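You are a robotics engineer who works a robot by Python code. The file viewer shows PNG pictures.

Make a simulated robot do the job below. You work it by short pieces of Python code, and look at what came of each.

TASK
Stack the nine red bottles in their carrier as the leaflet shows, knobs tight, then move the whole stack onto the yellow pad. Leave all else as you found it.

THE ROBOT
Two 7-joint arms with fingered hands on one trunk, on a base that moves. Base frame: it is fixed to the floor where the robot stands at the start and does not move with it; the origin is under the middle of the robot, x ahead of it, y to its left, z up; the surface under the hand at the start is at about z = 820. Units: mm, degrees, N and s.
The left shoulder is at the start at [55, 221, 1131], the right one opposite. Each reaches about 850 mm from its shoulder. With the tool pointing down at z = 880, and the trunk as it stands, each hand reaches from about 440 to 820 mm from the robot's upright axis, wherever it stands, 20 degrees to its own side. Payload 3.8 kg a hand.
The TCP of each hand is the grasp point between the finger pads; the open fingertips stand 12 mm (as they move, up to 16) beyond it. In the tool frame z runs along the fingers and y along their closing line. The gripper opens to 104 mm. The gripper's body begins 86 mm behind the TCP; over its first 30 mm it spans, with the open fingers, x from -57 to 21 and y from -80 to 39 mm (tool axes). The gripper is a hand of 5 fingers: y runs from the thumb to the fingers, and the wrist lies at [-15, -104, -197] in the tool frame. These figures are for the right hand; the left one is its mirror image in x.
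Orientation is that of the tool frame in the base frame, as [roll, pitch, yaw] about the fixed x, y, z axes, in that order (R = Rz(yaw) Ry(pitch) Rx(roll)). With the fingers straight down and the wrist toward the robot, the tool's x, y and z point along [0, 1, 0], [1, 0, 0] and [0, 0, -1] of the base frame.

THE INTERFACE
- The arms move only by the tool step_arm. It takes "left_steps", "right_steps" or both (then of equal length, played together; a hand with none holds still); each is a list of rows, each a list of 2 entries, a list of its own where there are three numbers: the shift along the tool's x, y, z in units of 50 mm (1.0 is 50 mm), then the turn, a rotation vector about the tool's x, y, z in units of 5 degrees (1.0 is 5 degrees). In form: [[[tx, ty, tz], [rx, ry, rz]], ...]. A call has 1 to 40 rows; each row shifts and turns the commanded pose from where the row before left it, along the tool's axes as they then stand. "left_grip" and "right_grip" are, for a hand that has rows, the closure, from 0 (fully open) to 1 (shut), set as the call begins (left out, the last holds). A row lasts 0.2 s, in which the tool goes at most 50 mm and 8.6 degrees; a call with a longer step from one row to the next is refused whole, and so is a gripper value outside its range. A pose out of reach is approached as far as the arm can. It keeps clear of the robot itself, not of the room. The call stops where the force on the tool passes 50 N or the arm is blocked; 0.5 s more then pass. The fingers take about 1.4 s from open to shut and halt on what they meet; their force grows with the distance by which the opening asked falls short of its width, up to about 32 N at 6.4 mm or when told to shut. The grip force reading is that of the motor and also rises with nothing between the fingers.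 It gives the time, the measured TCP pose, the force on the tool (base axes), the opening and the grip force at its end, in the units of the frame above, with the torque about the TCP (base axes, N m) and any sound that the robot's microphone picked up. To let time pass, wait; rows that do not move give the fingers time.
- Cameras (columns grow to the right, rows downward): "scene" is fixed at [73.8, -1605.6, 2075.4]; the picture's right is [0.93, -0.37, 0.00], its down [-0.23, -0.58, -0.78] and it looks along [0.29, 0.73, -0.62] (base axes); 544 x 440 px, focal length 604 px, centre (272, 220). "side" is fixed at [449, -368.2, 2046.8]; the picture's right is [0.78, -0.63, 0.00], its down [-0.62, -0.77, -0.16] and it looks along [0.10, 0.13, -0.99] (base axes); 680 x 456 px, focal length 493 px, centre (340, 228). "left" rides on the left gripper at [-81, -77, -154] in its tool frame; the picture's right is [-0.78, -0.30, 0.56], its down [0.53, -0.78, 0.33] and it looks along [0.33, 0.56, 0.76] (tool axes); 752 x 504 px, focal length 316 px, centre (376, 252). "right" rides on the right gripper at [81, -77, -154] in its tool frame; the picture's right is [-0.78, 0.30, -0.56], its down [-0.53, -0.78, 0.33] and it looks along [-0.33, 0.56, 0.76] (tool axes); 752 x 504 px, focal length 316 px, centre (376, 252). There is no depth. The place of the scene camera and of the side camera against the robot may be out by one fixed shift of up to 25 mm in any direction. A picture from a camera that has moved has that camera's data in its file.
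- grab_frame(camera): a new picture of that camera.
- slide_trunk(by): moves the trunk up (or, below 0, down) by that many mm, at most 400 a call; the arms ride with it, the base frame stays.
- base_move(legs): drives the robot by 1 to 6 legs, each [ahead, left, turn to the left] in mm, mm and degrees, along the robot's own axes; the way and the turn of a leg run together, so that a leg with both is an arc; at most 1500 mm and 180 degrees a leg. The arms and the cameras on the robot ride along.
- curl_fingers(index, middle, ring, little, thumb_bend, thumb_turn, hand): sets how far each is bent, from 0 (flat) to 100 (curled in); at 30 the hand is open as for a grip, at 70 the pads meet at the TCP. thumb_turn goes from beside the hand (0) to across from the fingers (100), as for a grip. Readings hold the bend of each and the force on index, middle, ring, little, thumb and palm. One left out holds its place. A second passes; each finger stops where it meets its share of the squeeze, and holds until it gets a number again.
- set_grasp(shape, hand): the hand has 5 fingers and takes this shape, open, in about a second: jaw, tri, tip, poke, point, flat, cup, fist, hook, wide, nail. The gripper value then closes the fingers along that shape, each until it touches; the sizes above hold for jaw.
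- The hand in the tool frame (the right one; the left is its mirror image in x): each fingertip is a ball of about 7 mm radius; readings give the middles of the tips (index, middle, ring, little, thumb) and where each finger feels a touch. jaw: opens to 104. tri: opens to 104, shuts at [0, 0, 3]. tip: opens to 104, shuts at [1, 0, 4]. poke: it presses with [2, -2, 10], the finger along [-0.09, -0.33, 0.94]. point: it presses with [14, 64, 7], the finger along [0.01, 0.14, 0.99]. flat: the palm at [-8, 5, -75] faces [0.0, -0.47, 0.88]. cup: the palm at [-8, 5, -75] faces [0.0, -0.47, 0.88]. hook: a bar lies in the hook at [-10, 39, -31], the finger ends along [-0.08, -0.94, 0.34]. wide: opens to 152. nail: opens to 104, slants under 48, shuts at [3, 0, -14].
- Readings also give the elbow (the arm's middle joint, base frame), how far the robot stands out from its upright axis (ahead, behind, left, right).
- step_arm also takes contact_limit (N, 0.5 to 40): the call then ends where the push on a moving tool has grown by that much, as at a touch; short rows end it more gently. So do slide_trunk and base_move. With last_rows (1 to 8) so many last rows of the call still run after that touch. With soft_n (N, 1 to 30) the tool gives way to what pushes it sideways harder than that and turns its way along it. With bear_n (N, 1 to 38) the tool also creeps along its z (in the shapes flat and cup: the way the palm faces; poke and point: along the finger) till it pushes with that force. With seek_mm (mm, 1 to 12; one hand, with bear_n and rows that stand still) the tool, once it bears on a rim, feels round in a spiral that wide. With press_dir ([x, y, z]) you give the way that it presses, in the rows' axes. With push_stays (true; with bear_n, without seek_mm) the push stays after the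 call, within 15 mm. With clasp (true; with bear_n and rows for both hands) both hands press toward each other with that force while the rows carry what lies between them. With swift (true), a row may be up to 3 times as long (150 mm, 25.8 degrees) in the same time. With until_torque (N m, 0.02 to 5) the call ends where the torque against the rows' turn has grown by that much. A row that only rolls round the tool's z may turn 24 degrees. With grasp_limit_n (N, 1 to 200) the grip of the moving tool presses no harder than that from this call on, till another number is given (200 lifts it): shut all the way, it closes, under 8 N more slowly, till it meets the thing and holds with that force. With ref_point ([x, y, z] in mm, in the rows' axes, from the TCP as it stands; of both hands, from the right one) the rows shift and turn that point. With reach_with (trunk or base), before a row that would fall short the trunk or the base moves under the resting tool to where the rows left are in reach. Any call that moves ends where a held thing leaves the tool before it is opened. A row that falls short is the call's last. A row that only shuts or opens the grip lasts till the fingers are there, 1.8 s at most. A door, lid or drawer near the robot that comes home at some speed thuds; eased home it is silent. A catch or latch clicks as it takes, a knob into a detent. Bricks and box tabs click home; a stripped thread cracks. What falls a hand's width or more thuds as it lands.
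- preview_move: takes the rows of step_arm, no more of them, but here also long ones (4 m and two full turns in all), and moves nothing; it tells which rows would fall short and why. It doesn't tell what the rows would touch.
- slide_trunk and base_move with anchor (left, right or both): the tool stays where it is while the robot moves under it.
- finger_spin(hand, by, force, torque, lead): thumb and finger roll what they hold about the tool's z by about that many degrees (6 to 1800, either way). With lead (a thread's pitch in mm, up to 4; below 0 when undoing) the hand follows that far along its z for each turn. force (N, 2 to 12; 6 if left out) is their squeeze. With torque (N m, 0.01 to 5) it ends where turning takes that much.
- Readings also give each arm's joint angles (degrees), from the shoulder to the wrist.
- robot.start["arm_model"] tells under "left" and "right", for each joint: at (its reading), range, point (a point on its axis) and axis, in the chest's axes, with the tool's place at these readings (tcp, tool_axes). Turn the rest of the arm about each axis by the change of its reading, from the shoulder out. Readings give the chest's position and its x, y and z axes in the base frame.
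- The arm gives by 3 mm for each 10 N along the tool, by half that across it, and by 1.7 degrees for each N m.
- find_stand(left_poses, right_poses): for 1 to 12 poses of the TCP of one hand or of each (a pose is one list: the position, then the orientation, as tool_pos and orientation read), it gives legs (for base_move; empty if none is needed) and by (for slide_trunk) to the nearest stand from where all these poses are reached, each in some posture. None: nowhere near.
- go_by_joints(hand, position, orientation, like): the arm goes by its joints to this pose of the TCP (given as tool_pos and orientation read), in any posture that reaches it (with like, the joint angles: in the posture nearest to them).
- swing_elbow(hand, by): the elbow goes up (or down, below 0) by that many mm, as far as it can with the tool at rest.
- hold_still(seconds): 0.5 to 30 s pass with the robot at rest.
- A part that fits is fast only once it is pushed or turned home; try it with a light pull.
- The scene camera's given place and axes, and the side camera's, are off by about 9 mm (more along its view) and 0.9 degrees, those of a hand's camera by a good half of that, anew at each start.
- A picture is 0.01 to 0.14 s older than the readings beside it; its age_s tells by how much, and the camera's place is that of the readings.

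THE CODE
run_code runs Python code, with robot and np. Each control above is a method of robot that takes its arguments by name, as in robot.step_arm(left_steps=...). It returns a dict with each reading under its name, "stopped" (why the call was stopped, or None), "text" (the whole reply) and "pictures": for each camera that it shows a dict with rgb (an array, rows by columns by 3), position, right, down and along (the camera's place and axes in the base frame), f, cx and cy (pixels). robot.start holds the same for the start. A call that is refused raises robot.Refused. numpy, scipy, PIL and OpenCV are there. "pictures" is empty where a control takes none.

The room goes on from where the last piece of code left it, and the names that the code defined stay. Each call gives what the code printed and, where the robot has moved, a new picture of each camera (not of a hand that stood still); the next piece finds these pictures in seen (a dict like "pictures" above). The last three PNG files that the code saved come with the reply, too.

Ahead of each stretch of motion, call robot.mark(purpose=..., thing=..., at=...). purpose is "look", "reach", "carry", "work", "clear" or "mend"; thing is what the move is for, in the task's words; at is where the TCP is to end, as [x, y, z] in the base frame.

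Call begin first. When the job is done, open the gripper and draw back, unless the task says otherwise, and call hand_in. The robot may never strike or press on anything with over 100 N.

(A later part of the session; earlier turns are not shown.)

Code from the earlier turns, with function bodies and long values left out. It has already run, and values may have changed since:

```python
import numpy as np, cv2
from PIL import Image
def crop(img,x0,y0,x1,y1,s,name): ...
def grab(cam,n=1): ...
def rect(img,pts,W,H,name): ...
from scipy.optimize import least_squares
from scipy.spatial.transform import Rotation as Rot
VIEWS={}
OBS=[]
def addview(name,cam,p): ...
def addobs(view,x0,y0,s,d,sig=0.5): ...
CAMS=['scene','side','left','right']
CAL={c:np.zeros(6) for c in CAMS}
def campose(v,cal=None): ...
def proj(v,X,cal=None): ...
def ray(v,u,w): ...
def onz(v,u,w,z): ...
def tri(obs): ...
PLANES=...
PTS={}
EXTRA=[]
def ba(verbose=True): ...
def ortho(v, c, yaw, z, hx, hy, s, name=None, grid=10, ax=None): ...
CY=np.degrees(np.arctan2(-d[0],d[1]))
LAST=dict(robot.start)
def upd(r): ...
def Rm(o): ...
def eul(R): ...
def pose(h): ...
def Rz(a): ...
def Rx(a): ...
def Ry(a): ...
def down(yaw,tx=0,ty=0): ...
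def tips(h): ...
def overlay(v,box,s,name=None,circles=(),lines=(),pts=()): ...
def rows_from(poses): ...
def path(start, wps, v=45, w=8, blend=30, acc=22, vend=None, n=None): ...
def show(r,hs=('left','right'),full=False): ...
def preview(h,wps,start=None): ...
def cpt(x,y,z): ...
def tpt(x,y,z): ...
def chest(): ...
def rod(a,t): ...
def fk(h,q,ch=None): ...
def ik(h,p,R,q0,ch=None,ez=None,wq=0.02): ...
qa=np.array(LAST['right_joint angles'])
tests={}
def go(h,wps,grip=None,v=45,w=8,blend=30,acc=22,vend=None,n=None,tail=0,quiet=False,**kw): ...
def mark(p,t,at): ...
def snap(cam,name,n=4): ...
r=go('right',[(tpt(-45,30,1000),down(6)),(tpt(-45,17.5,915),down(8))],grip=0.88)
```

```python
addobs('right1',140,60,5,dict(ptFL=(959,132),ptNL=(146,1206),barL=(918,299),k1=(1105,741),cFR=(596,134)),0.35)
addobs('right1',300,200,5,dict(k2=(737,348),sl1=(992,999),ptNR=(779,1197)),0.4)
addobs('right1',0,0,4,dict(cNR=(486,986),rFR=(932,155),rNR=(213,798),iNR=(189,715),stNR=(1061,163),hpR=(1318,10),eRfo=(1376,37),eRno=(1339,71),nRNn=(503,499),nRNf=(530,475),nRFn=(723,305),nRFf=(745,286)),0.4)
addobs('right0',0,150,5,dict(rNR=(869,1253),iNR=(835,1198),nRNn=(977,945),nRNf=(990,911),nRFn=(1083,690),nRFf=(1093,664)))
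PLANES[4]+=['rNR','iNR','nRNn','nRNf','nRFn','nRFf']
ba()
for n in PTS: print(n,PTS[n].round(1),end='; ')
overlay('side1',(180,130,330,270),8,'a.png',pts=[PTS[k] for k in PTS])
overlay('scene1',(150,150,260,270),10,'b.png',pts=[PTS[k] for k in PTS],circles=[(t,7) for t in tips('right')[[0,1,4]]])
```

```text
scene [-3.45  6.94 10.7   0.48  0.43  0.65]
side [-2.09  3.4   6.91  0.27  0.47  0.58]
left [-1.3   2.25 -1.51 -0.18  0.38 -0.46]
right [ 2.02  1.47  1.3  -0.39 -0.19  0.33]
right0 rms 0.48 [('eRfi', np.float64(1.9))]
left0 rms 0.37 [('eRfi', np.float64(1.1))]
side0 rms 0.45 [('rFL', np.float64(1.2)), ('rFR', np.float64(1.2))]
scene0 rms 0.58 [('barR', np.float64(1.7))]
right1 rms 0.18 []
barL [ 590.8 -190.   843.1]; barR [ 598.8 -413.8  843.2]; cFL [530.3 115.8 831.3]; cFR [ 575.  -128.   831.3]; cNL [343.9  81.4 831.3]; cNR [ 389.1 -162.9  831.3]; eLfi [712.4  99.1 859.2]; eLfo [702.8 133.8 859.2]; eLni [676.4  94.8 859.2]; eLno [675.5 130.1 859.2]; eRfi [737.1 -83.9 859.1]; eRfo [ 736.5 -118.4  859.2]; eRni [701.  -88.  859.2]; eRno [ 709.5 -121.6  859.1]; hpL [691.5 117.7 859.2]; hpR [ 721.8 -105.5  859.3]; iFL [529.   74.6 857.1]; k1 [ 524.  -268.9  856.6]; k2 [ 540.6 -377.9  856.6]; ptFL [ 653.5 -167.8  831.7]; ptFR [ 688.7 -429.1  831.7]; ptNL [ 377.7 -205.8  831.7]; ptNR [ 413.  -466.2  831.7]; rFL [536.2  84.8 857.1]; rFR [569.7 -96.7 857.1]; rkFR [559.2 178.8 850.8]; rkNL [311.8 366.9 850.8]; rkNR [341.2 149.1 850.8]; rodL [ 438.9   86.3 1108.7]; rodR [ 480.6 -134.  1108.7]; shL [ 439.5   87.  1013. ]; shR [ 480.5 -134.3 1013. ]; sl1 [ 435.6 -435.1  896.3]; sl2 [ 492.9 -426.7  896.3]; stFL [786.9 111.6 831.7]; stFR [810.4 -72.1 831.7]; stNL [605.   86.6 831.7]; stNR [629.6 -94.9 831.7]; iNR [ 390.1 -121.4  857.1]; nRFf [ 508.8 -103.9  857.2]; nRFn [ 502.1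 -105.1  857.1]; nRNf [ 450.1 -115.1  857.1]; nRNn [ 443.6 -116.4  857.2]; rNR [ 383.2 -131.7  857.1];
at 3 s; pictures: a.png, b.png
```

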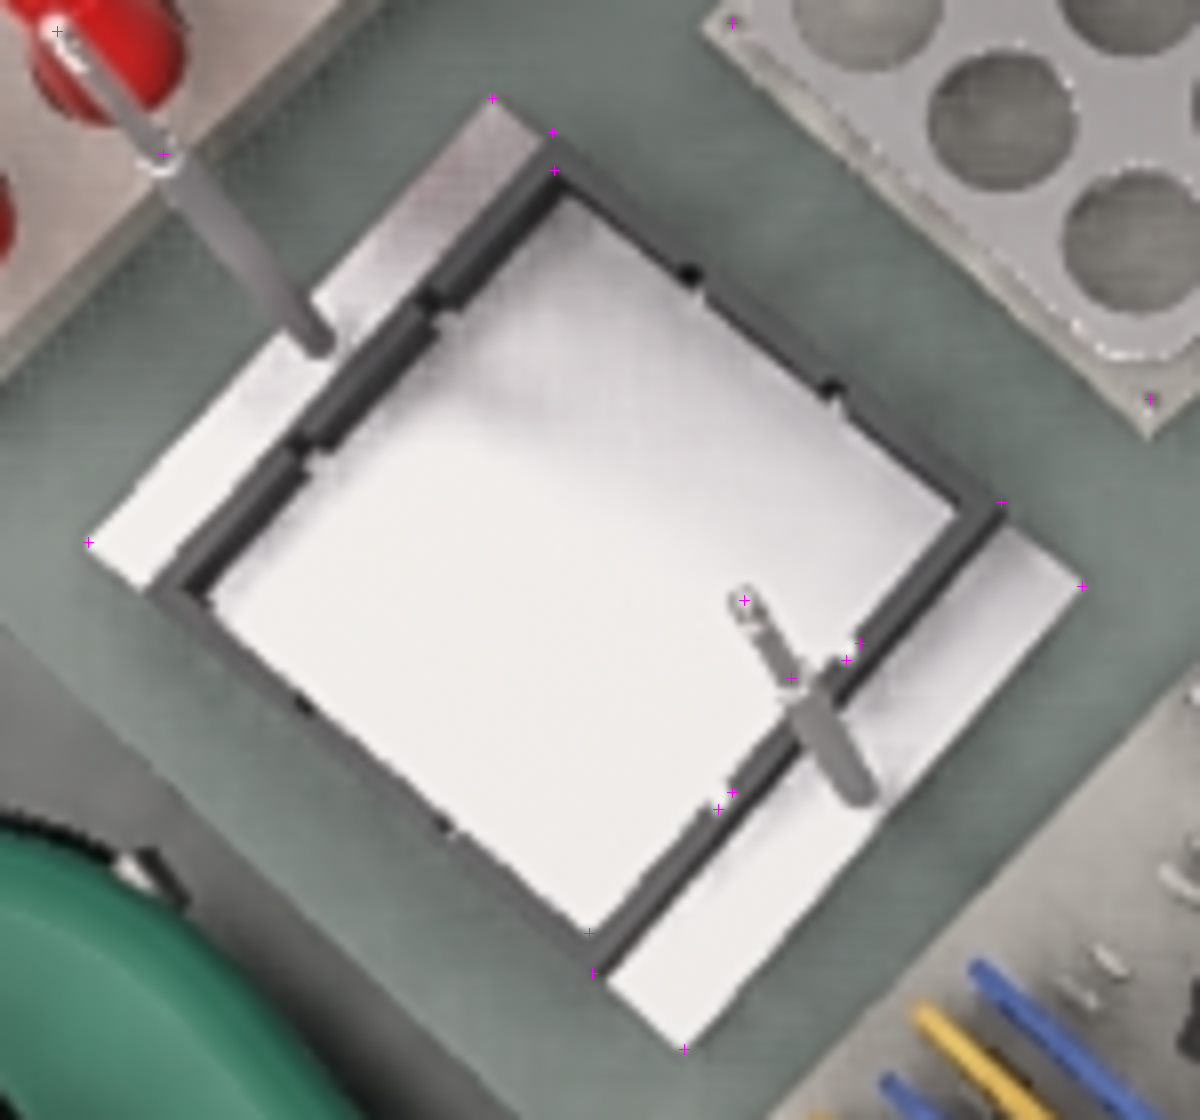

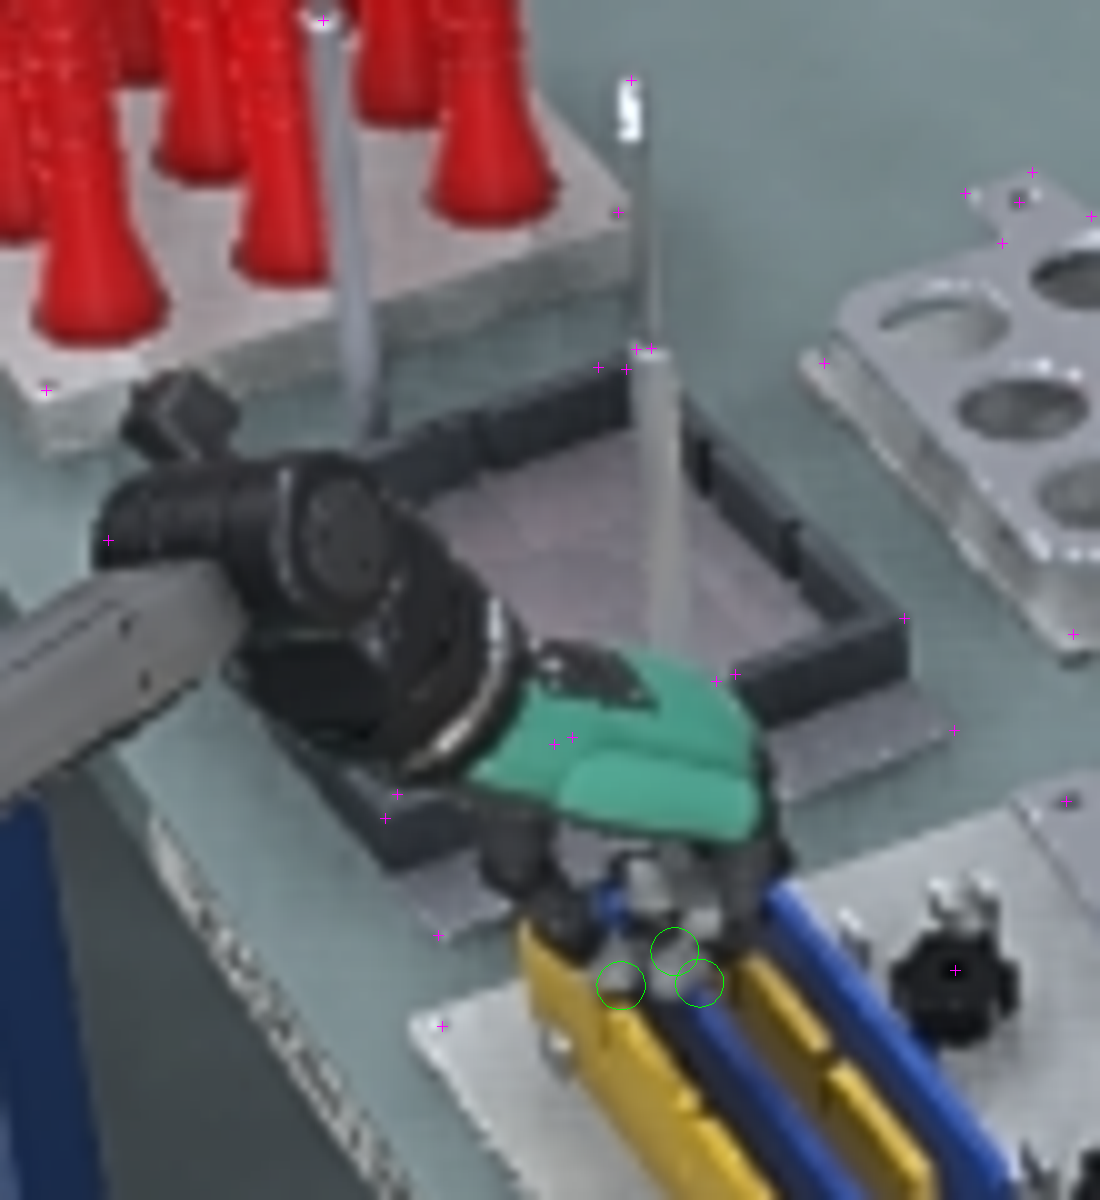

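```python
FIX=[]
def addfix(v,X,x0,y0,s,uv,sig): FIX.append((v,np.array(X),np.array([x0+uv[0]/s,y0+uv[1]/s]),sig))
def tp(v,t): p,R=VIEWS[v]['tool']; return p+R@np.array(t)
for t,uv in zip([[6,59,3],[-11,59,4],[-28,60,0]],[(366,214),(437,272),(522,308)]): addfix('right0',tp('right0',t),300,180,4,uv,1.2)
for t,uv in zip([[-6,59,3],[11,59,4],[28,60,0]],[(412,250),(340,301),(256,340)]): addfix('left0',tp('left0',t),260,170,4,uv,1.2)
for t,uv in zip(VIEWS['right1']['tips'],[(333,470),(447,537)]): addfix('right1',t,300,200,5,uv,2)
EXTRA[:]=[lambda P,cal:np.concatenate([(proj(v,X,cal)-uv)/sg for v,X,uv,sg in FIX])]
addobs('side1',180,130,8,dict(cNR=(684,1050),cFR=(1082,587),cNL=(86,545),cFL=(492,96)))
ba(); print([(proj(v,X)-uv).round(1) for v,X,uv,sg in FIX])
for n in ('ptNL','ptFL','ptNR','rNR','rFL','rodR'): print(n,PTS[n].round(1),end='; ')
ims=[ortho(v,(466,-309),7.7,880,60,120,6) for v in('right0','right1')]
o=Image.new('RGB',(1440,1440)); o.paste(ims[0],(0,0)); o.paste(ims[1],(0,720)); o.save('a.png')
overlay('right1',(330,220,450,360),8,'b.png',circles=[(t,7) for t in tips('right')])
```

```text
scene [-1.94  4.2  12.87  0.48  0.45  0.69]
side [-1.29  0.25  7.83  0.32  0.48  0.61]
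left [-2.92  1.8   0.46 -0.03  0.17 -0.45]
right [ 2.07 -2.95  2.49 -0.45 -0.31  0.37]
right0 rms 0.49 [('eRfi', np.float64(1.9))]
left0 rms 0.39 [('eRfi', np.float64(1.1))]
side0 rms 0.45 [('rFL', np.float64(1.2)), ('rFR', np.float64(1.1))]
scene0 rms 0.59 [('barR', np.float64(1.7))]
right1 rms 0.19 []
side1 rms 0.19 []
[array([0.1, 0. ]), array([-0.1, -0.8]), array([ 0.3, -0.2]), array([ 0. , -0.4]), array([0.5, 0.5]), array([0.1, 0.3]), array([ 0.1, -0.6]), array([-0.9, -0.9])]
ptNL [ 381.2 -202.9  831.8]; ptFL [ 656.9 -165.   831.8]; ptNR [ 416.2 -463.3  831.8]; rNR [ 386.7 -128.9  857.8]; rFL [539.7  87.4 857.8]; rodR [ 483.9 -131.7 1109.8];
at 3 s; pictures: a.png, b.png
```

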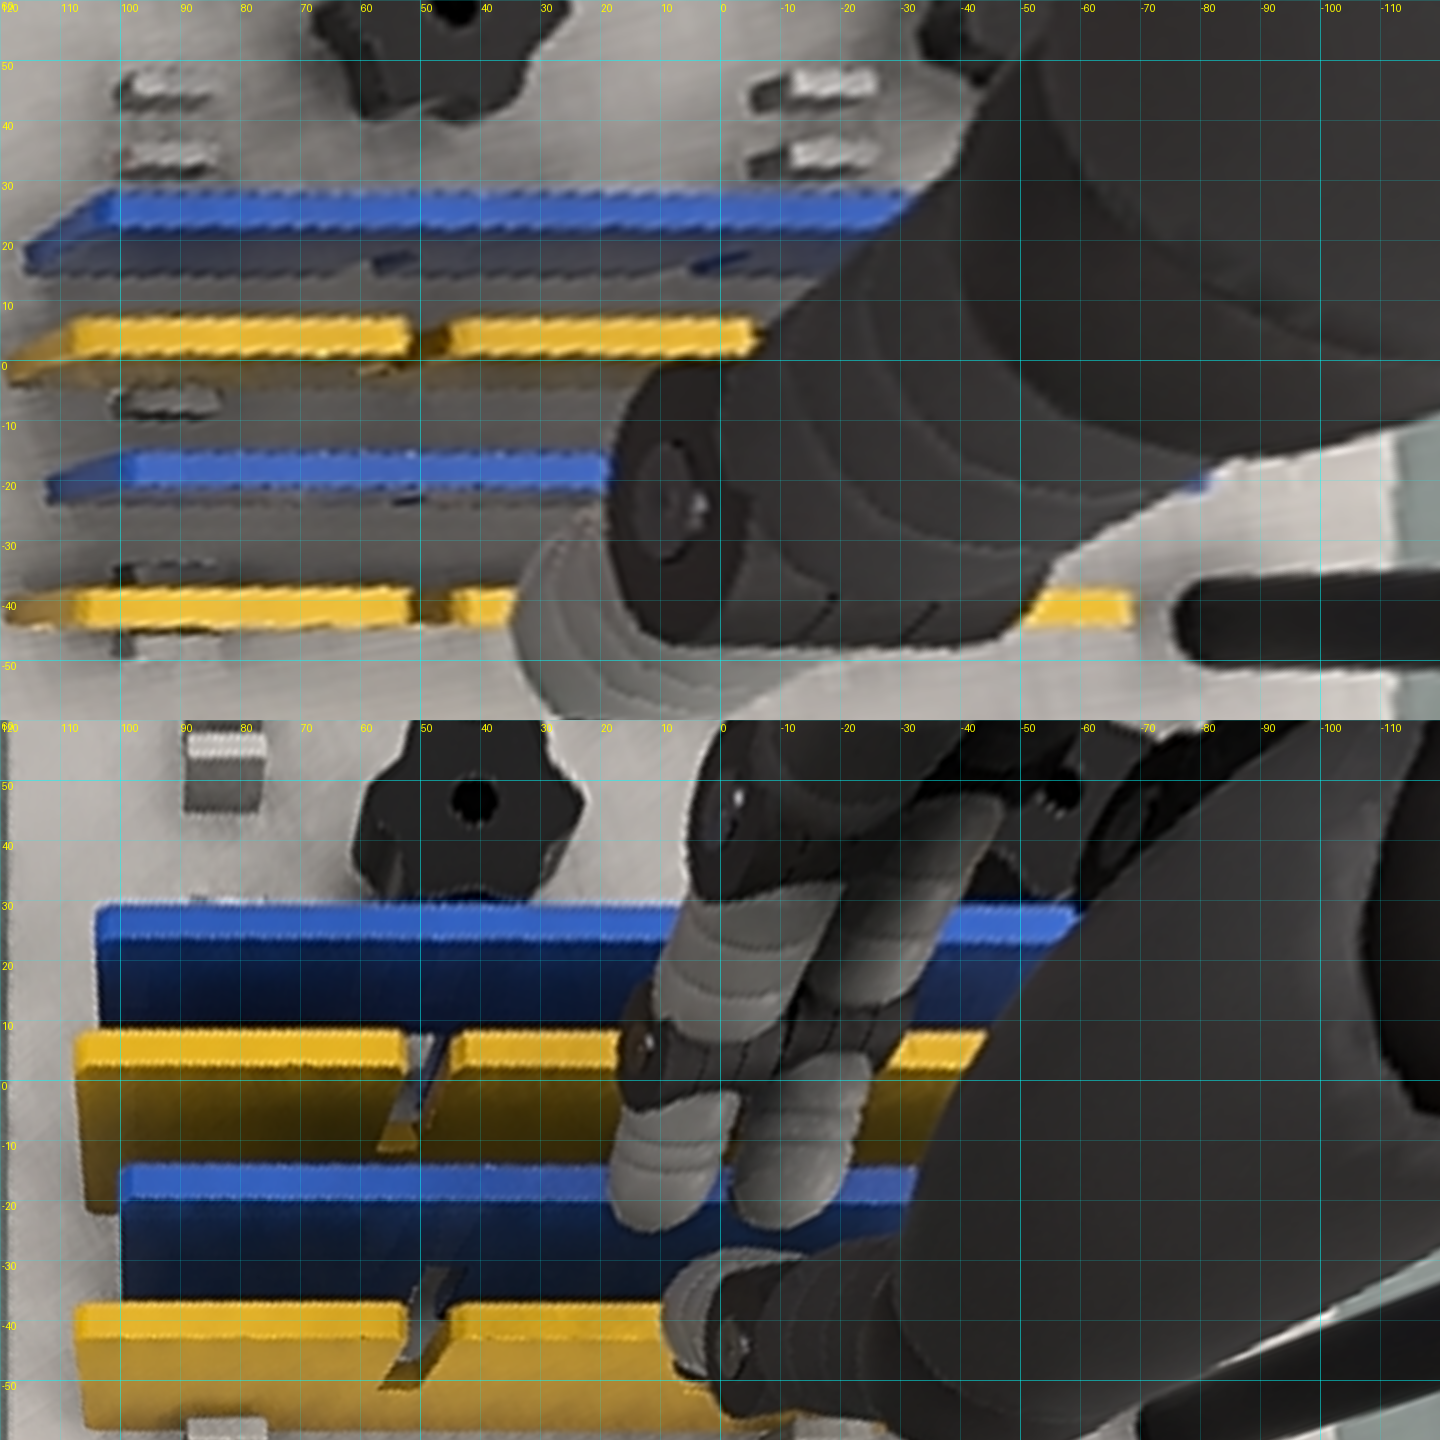

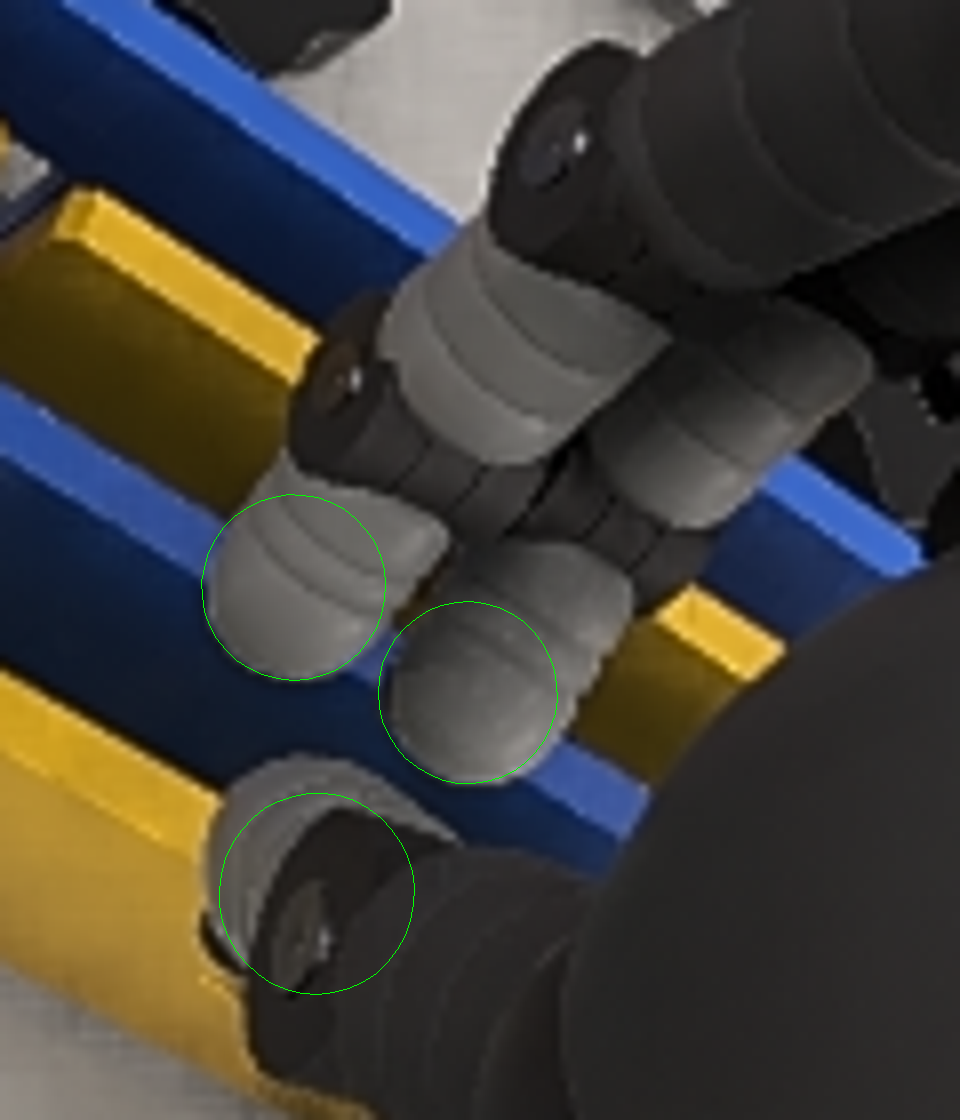

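```python
def intool(v,u,w,axis,val):
    p,R=VIEWS[v]['tool']; o,d=ray(v,u,w); o=R.T@(o-p); d=R.T@d
    return o+d*(val-o[axis])/d[axis]
for nm,(X,Y),xv in [('PIP',(552,145),17),('DIP',(338,385),15.5),('ball',(295,592),8.7),('thumbIP',(300,928),8),('thumb edge',(300,757),0),('nail',(203,920),5)]:
    print(nm,intool('right1',330+X/8,220+Y/8,0,xv).round(1))
print('open thumb IP',intool('right0',300+177/4,180+910/4,0,8).round(1),'nail',intool('right0',300+90/4,180+1050/4,0,5).round(1),intool('right0',300+170/4,180+1062/4,0,-5).round(1),'edge',intool('right0',300+85/4,180+985/4,0,7).round(1))
p,R=pose('right')
ims=[ortho('right1',p+R[:,0]*x,0,p[2]-0,45,50,8,ax=(-R[:,2],-R[:,1]),grid=5) for x in(9,0)]
o=Image.new('RGB',(1600,720)); o.paste(ims[0],(0,0)); o.paste(ims[1],(800,0)); o.save('a.png')
```

```text
PIP [ 17.   33.4 -29.5]
DIP [15.5 22.2 -6. ]
ball [ 8.7 10.5  3.4]
thumbIP [  8.  -18.9 -13.4]
thumb edge [ 0.   2.5 11. ]
nail [  5.  -14.    7.1]
open thumb IP [  8.  -54.2 -15.2] nail [  5.  -69.2   0.1] [ -5.  -67.4  -0.7] edge [  7.  -63.2   3. ]
at 3 s; pictures: a.png
```

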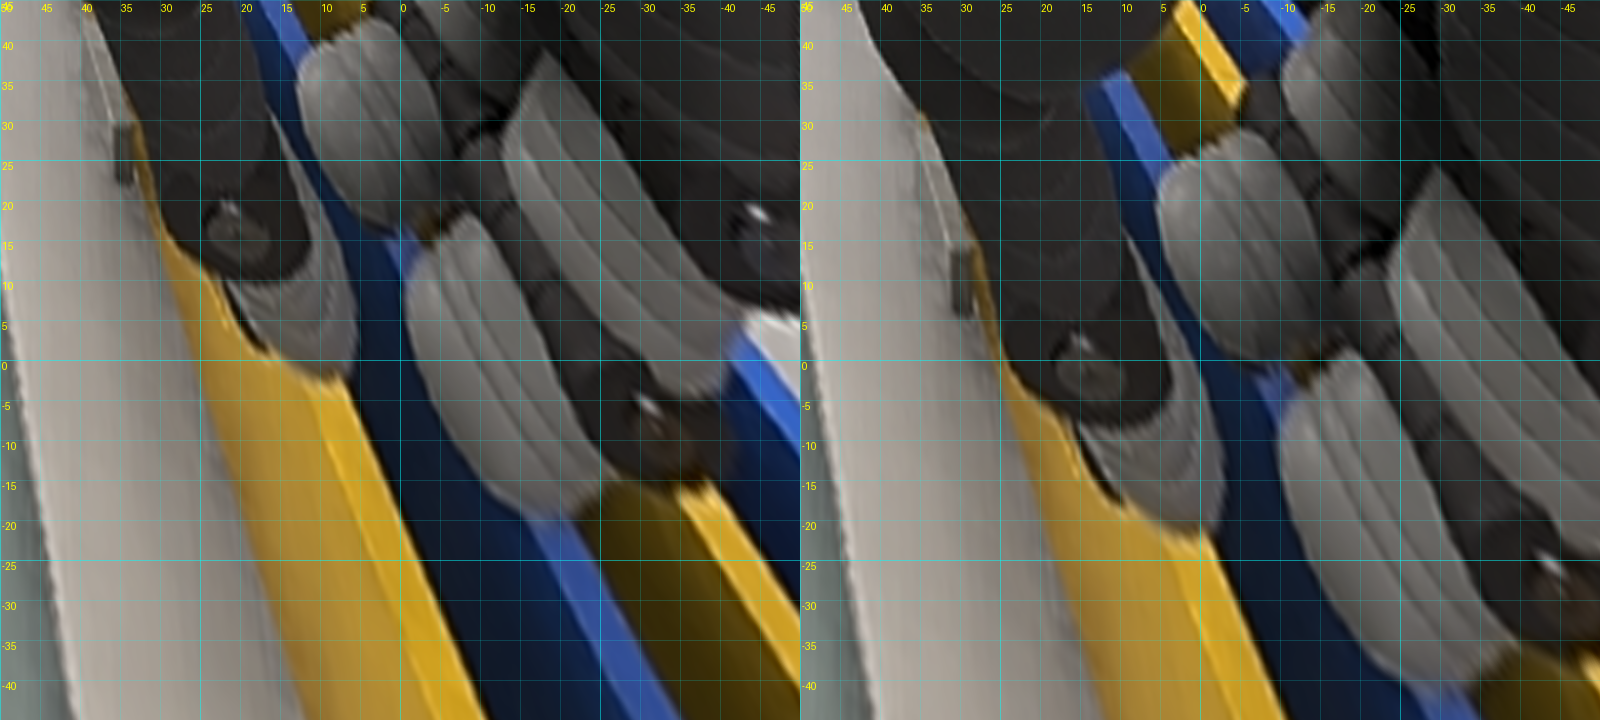

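```python
def tpt(x,y,z): return np.array([466,-309,0])+Rz(7.7)@np.array([x,y,z])
def tloc(p): return Rz(-7.7)@(np.array(p)-[466,-309,0])
r=go('right',[(tpt(-43.5,21,891),down(7.7,-5))],acc=10)
print(np.array([tloc(t) for t in tips('right')]))
snap('right','right2')
overlay('right2',(180,150,480,400),4,'a.png',circles=[(t,7) for t in tips('right')[[0,1,4]]],lines=[[tpt(x,108,883.3),tpt(x,-66,883.3)] for x in(-44.5,-38.5,-21.8,-15.8)],pts=[PTS[k] for k in PTS])
```

```text
t 4.1 stopped: None
right [422.9, -293.0, 890.1] [175.2, 0.0, 97.7] F [-0.2, 0.9, 1.1] T [0.02, 0.0, 0.0] gap 11.4 ff [0.1, 0.0, 0.0, 0.1, 0.0, 0.1]
  > right joints allow a turn about the tool's z of: [330.0, -20.0]
  err [ 2.8  1.  -0.9] [-0.03  0.2   0.  ] rows 3
[[-27.    29.53 887.43]
 [-27.8   12.33 887.46]
 [-52.1   -3.67 943.72]
 [-53.84 -15.27 951.3 ]
 [-54.17  21.03 885.95]]
at 4 s; pictures: scene, right, side, a.png
```

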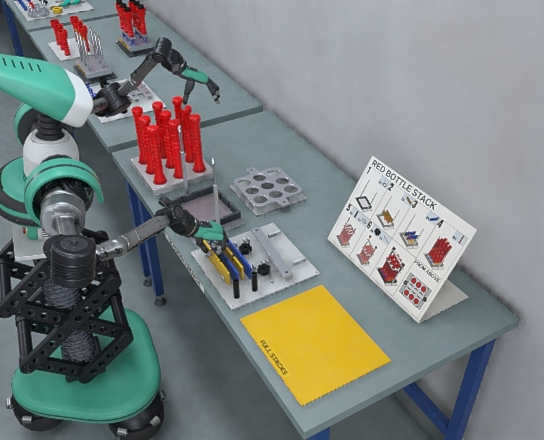

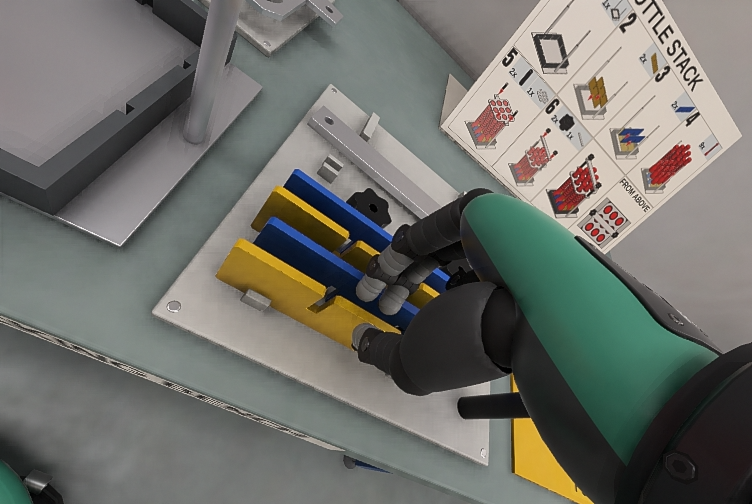

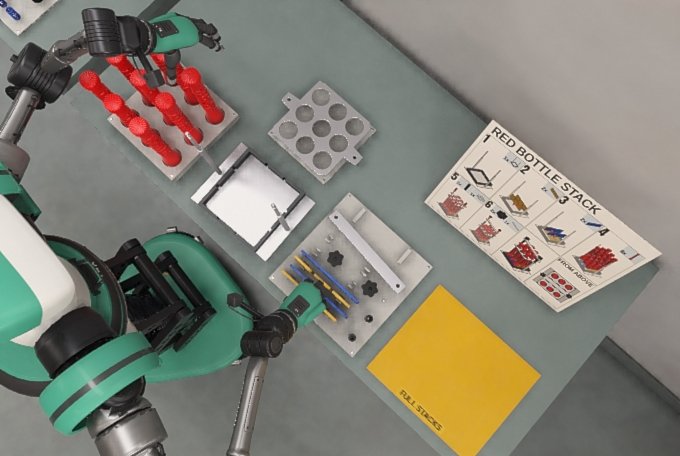

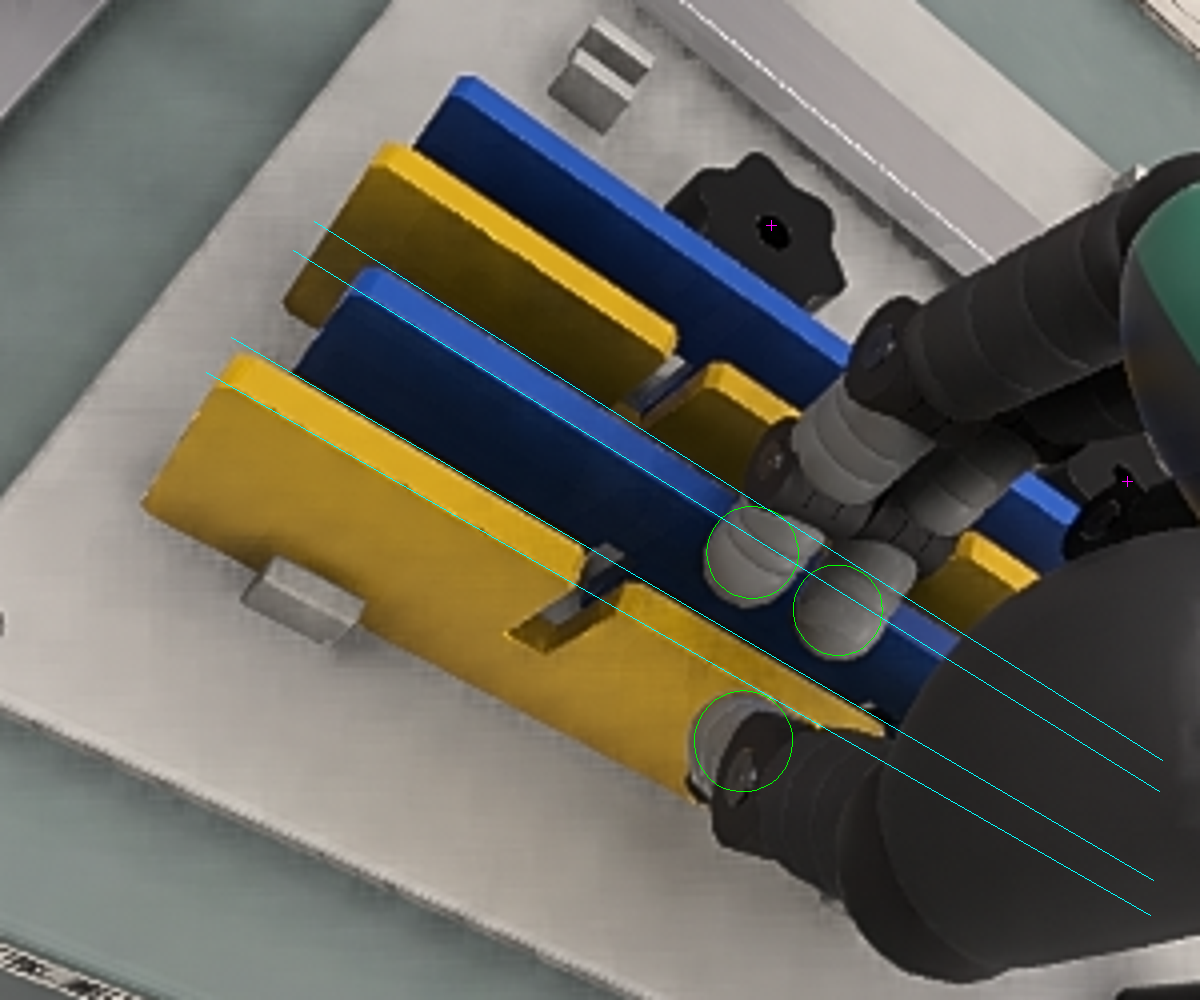

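```python
for v in('right0','right1','right2'):
    p,R=VIEWS[v]['tool']; print(v,R.T@(VIEWS[v]['pos']-p),(R.T@VIEWS[v]['R']).T.round(4).ravel())
print(LAST['right_bend'],LAST['right_fingertips'],LAST['right_joint angles'],LAST['chest position'])
overlay('right2',(0,0,360,330),4,'a.png',pts=[PTS[k] for k in PTS])
```

```text
right0 [  81.07  -77.06 -153.54] [-0.78  0.3  -0.56 -0.53 -0.78  0.33 -0.33  0.55  0.76]
right1 [  82.7   -77.55 -155.  ] [-0.78  0.3  -0.56 -0.53 -0.78  0.33 -0.33  0.56  0.76]
right2 [  81.26  -77.86 -154.66] [-0.78  0.3  -0.56 -0.54 -0.78  0.33 -0.33  0.55  0.76]
[65.0, 65.0, 95.0, 96.0, 66.0, 100.0] [[7.9, 13.3, 3.8], [-9.3, 12.5, 3.7], [-25.3, -7.0, -54.4], [-36.9, -8.1, -62.1], [-0.6, -13.9, 3.0]] [53.4, 100.7, -57.6, 139.3, -127.0, 44.0, -129.0] [16.3, 0.1, 1135.9]
at 4 s; pictures: a.png
```

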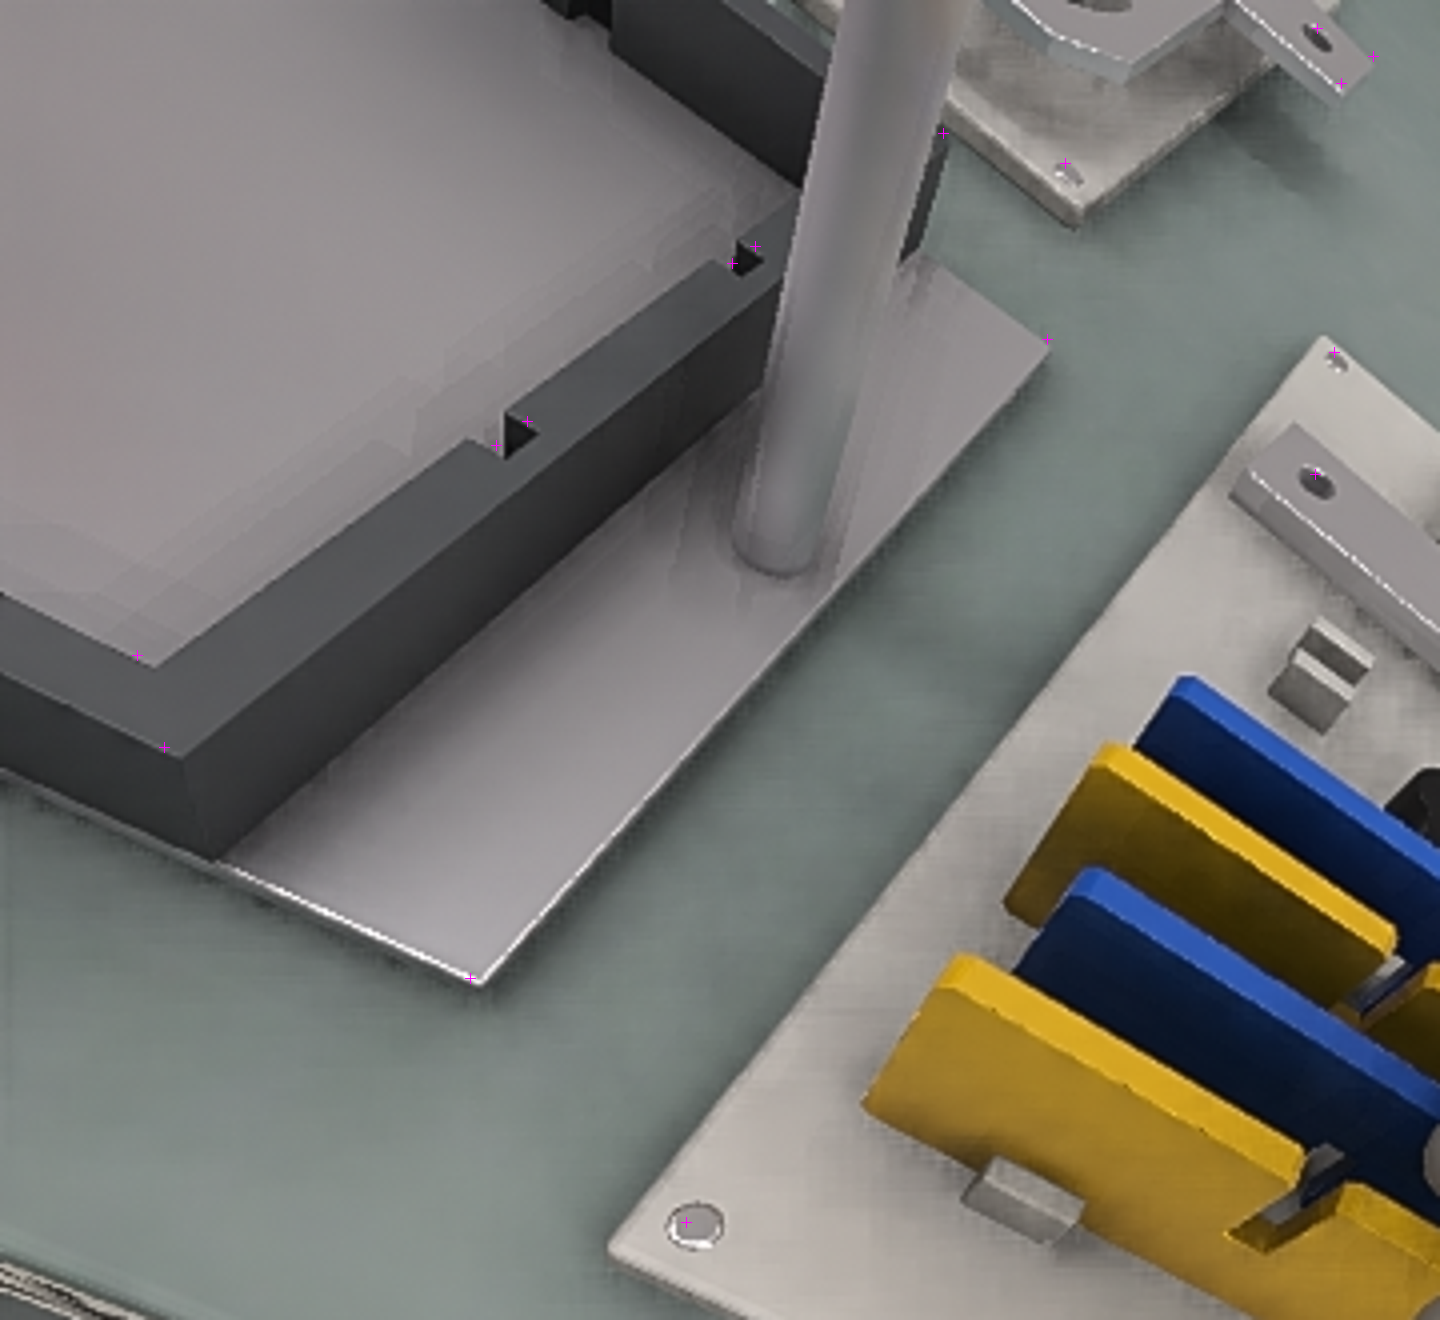

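```python
MOUNT={}
for h in('left','right'):
    p,R=VIEWS[h+'0']['tool']; MOUNT[h]=(R.T@(VIEWS[h+'0']['pos']-p),R.T@VIEWS[h+'0']['R']); print(MOUNT[h][0])
def camtool(v):
    V=VIEWS[v]; m,M=MOUNT[V['cam']]; R=V['R']@M.T; return V['pos']-R@m,R
snap('right','right3')
for v in('right1','right2','right3'): print(v,camtool(v)[0],eul(camtool(v)[1]))
g=lambda v:cv2.cvtColor(VIEWS[v]['rgb'],cv2.COLOR_RGB2GRAY).astype(np.float32)[100:330,50:300]
print(cv2.phaseCorrelate(g('right2'),g('right3')))
print(seen['right']['position'],seen['right']['age_s'],VIEWS['right3']['pos'])
r=upd(robot.hold_still(seconds=0.5)); show(r,('right',)); print(r['right_fingertips'])
snap('right','right4'); print(camtool('right4')[0],eul(camtool('right4')[1]),cv2.phaseCorrelate(g('right3'),g('right4')))
```

```text
[ -81.33  -75.7  -154.44]
[  81.07  -77.06 -153.54]
right1 [ 420.56 -297.8   916.3 ] [179.88   0.06  98.1 ]
right2 [ 421.81 -293.03  891.07] [175.33   0.09  97.8 ]
right3 [ 421.81 -293.03  891.07] [175.33   0.09  97.8 ]
((0.0033188126216003866, 0.004714599194230118), 0.9988232907772064)
[ 322.3 -224.6 1037.7] 0.025 [ 322.3 -224.6 1037.7]
t 4.6 stopped: None
right [422.6, -293.0, 890.1] [175.2, 0.0, 97.7] F [0.4, 0.0, -0.2] T [0.03, -0.02, 0.02] gap 11.4 ff [0.0, 0.0, 0.1, 0.0, 0.0, 0.1]
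  > left_mean force: [0.05, -0.11, 0.23]
  > right_mean force: [-0.14, 0.53, -0.03]
[[7.9, 13.3, 3.8], [-9.3, 12.5, 3.7], [-25.3, -7.0, -54.4], [-36.9, -8.1, -62.1], [-0.6, -13.9, 3.0]]
[ 421.54 -293.13  891.09] [175.32   0.1   97.81] ((0.18317768505019671, -0.523135161719054), 0.9624821690877279)
at 5 s; pictures: scene, side
```

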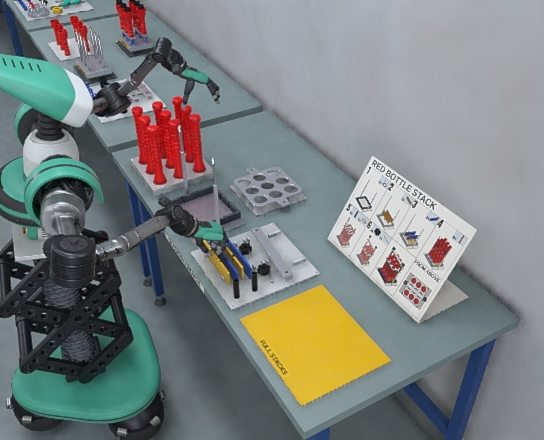

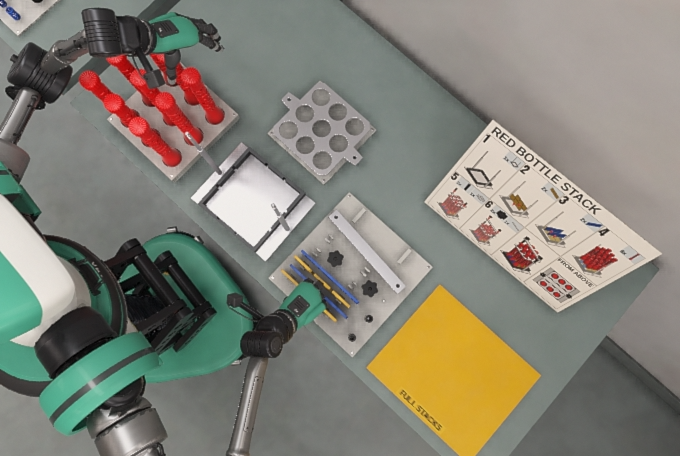

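```python
addobs('right2',0,0,4,dict(cNR=(481,984),rNR=(181,757),iNR=(156,667),nRNn=(506,458),nRNf=(538,433),nRFn=(739,276),nRFf=(764,259),cFR=(1051,348),stNR=(1068,174),hpR=(1317,38),eRfo=(1376,64),eRno=(1342,93),ptFL=(1336,360),barL=(1317,483),ptNL=(696,1226)),0.4)
addobs('right2',180,150,4,dict(k1=(773,232)),0.4)
# fingertips: fixed in the camera's nominal frame
FIXC=[]
def addfixc(h,t,uv,sig): FIXC.append((h,np.array(t,float),np.array(uv,float),sig))
for t,uv in zip([[6,59,3],[-11,59,4],[-28,60,0]],[(366,214),(437,272),(522,308)]): addfixc('right',t,(300+uv[0]/4,180+uv[1]/4),1.2)
for t,uv in zip([[-6,59,3],[11,59,4],[28,60,0]],[(412,250),(340,301),(256,340)]): addfixc('left',t,(260+uv[0]/4,170+uv[1]/4),1.2)
addfixc('right',[8.7,11.1,3.9],(330+295/8,220+592/8),2); addfixc('right',[-8.2,10.9,3.4],(330+475/8,220+697/8),2)
addfixc('right',[7.9,13.3,3.8],(180+749/4,150+562/4),1.5); addfixc('right',[-9.3,12.5,3.7],(180+839/4,150+617/4),1.5)
MOUNT['right']=(np.array([81,-77,-154.]),MOUNT['right'][1]); MOUNT['left']=(np.array([-81,-77,-154.]),MOUNT['left'][1])
for h in MOUNT: VIEWS['T'+h]=dict(cam=h,pos=MOUNT[h][0],R=MOUNT[h][1],f=316.5,cx=376.,cy=252.)
def ba(verbose=True):
    names=sorted({o[1] for o in OBS}); X0=[]
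    for n in names:
        ob=[(o[0],o[2],o[3]) for o in OBS if o[1]==n]
        X0.append(PTS[n] if n in PTS else tri(ob) if len(ob)>1 else onz(*ob[0],830))
    ix={n:i for i,n in enumerate(names)}; byv={}
    for o in OBS: byv.setdefault(o[0],[]).append(o)
    byv={v:(np.array([ix[o[1]] for o in l]),np.array([[o[2],o[3]] for o in l]),np.array([o[4] for o in l]),l) for v,l in byv.items()}
    hv=[v for v in byv if VIEWS[v]['cam'] in('left','right')]; nv=24+6*len(hv)
    def res(x):
        cal={c:x[6*i:6*i+6] for i,c in enumerate(CAMS)}; X=x[nv:].reshape(-1,3); r=[]
        for i,v in enumerate(hv):
            VIEWS[v]['corr']=x[24+6*i:30+6*i]; k=VIEWS[v].get('loose',1); r.append(VIEWS[v]['corr']/np.array([.7,.7,.7,.12,.12,.12])/k)
        for v,(i,uv,sg,l) in byv.items(): r.append(((proj(v,X[i],cal)-uv)/sg[:,None]).ravel())
        for c in CAMS:
            sp,sr=(15,0.6) if c in('scene','side') else (3,0.35); r+= [cal[c][:3]/sp,cal[c][3:]/sr]
        for pl in PLANES:
            z=np.array([X[ix[n],2] for n in pl if n in ix]); r.append((z-z.mean())/0.2)
        for h,t,uv,sg in FIXC: r.append((proj('T'+h,t,cal)-uv)/sg)
        return np.concatenate(r)
    x0=np.concatenate([CAL[c] for c in CAMS]+[VIEWS[v].get('corr',np.zeros(6)) for v in hv]+[np.array(X0).ravel()])
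    s=least_squares(res,x0,loss='soft_l1',f_scale=2); res(s.x)
    for i,c in enumerate(CAMS): CAL[c]=s.x[6*i:6*i+6]
    X=s.x[nv:].reshape(-1,3)
    for n in names: PTS[n]=X[ix[n]]
    if verbose:
        for c in CAMS: print(c,CAL[c].round(2))
        for v,(i,uv,sg,l) in byv.items():
            e=np.linalg.norm(proj(v,X[i])-uv,axis=1); print(v,'rms',np.sqrt((e**2).mean()).round(2),VIEWS[v].get('corr'),[(l[j][1],float(e[j].round(1))) for j in range(len(l)) if e[j]>1])
        print([(proj('T'+h,t)-uv).round(1) for h,t,uv,sg in FIXC])
ba()
for n in ('ptNL','ptFL','ptNR','rNR','rFL','rodR'): print(n,PTS[n].round(1),end='; ')
ims=[ortho(v,(466,-309),7.7,883.3,52,120,5) for v in('right0','right1','right2')]
o=Image.new('RGB',(1200,1560)); [o.paste(ims[i],(0,520*i)) for i in range(3)]; o.save('a.png')
```

```text
scene [0.45 5.27 8.91 0.46 0.46 0.53]
side [-1.64  0.21  6.32  0.33  0.61  0.48]
left [-3.21  0.2   1.38 -0.13  0.17 -0.48]
right [ 0.92 -2.55  3.92 -0.26 -0.05  0.27]
right0 rms 0.47 [-0.26 -0.07  0.09  0.06  0.03  0.  ] [('eRfi', 1.8), ('iNR', 1.1)]
left0 rms 0.39 [-0.05  0.24 -0.06 -0.03  0.02  0.05] [('eRfi', 1.1)]
side0 rms 0.45 None [('rFL', 1.2), ('rFR', 1.2)]
scene0 rms 0.57 None [('barR', 1.7)]
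right1 rms 0.21 [ 0.51 -0.28 -0.54 -0.12  0.01 -0.05] []
side1 rms 0.21 None []
right2 rms 0.18 [-0.17  0.1   0.55  0.03 -0.03  0.01] []
[array([-0.1,  0.7]), array([-0.2, -0.1]), array([0.2, 0.6]), array([-0.1, -0.7]), array([0.3, 0.2]), array([-0.2,  0.1]), array([-1. , -1.7]), array([-1.5, -1.4]), array([ 0.9, -0.7]), array([-0.1,  0.2])]
ptNL [ 382.8 -204.1  830. ]; ptFL [ 659.3 -165.8  830. ]; ptNR [ 418.5 -465.4  830. ]; rNR [ 388.2 -129.9  855.1]; rFL [541.2  87.2 855.1]; rodR [ 485.1 -132.  1107.5];
at 5 s; pictures: a.png
```

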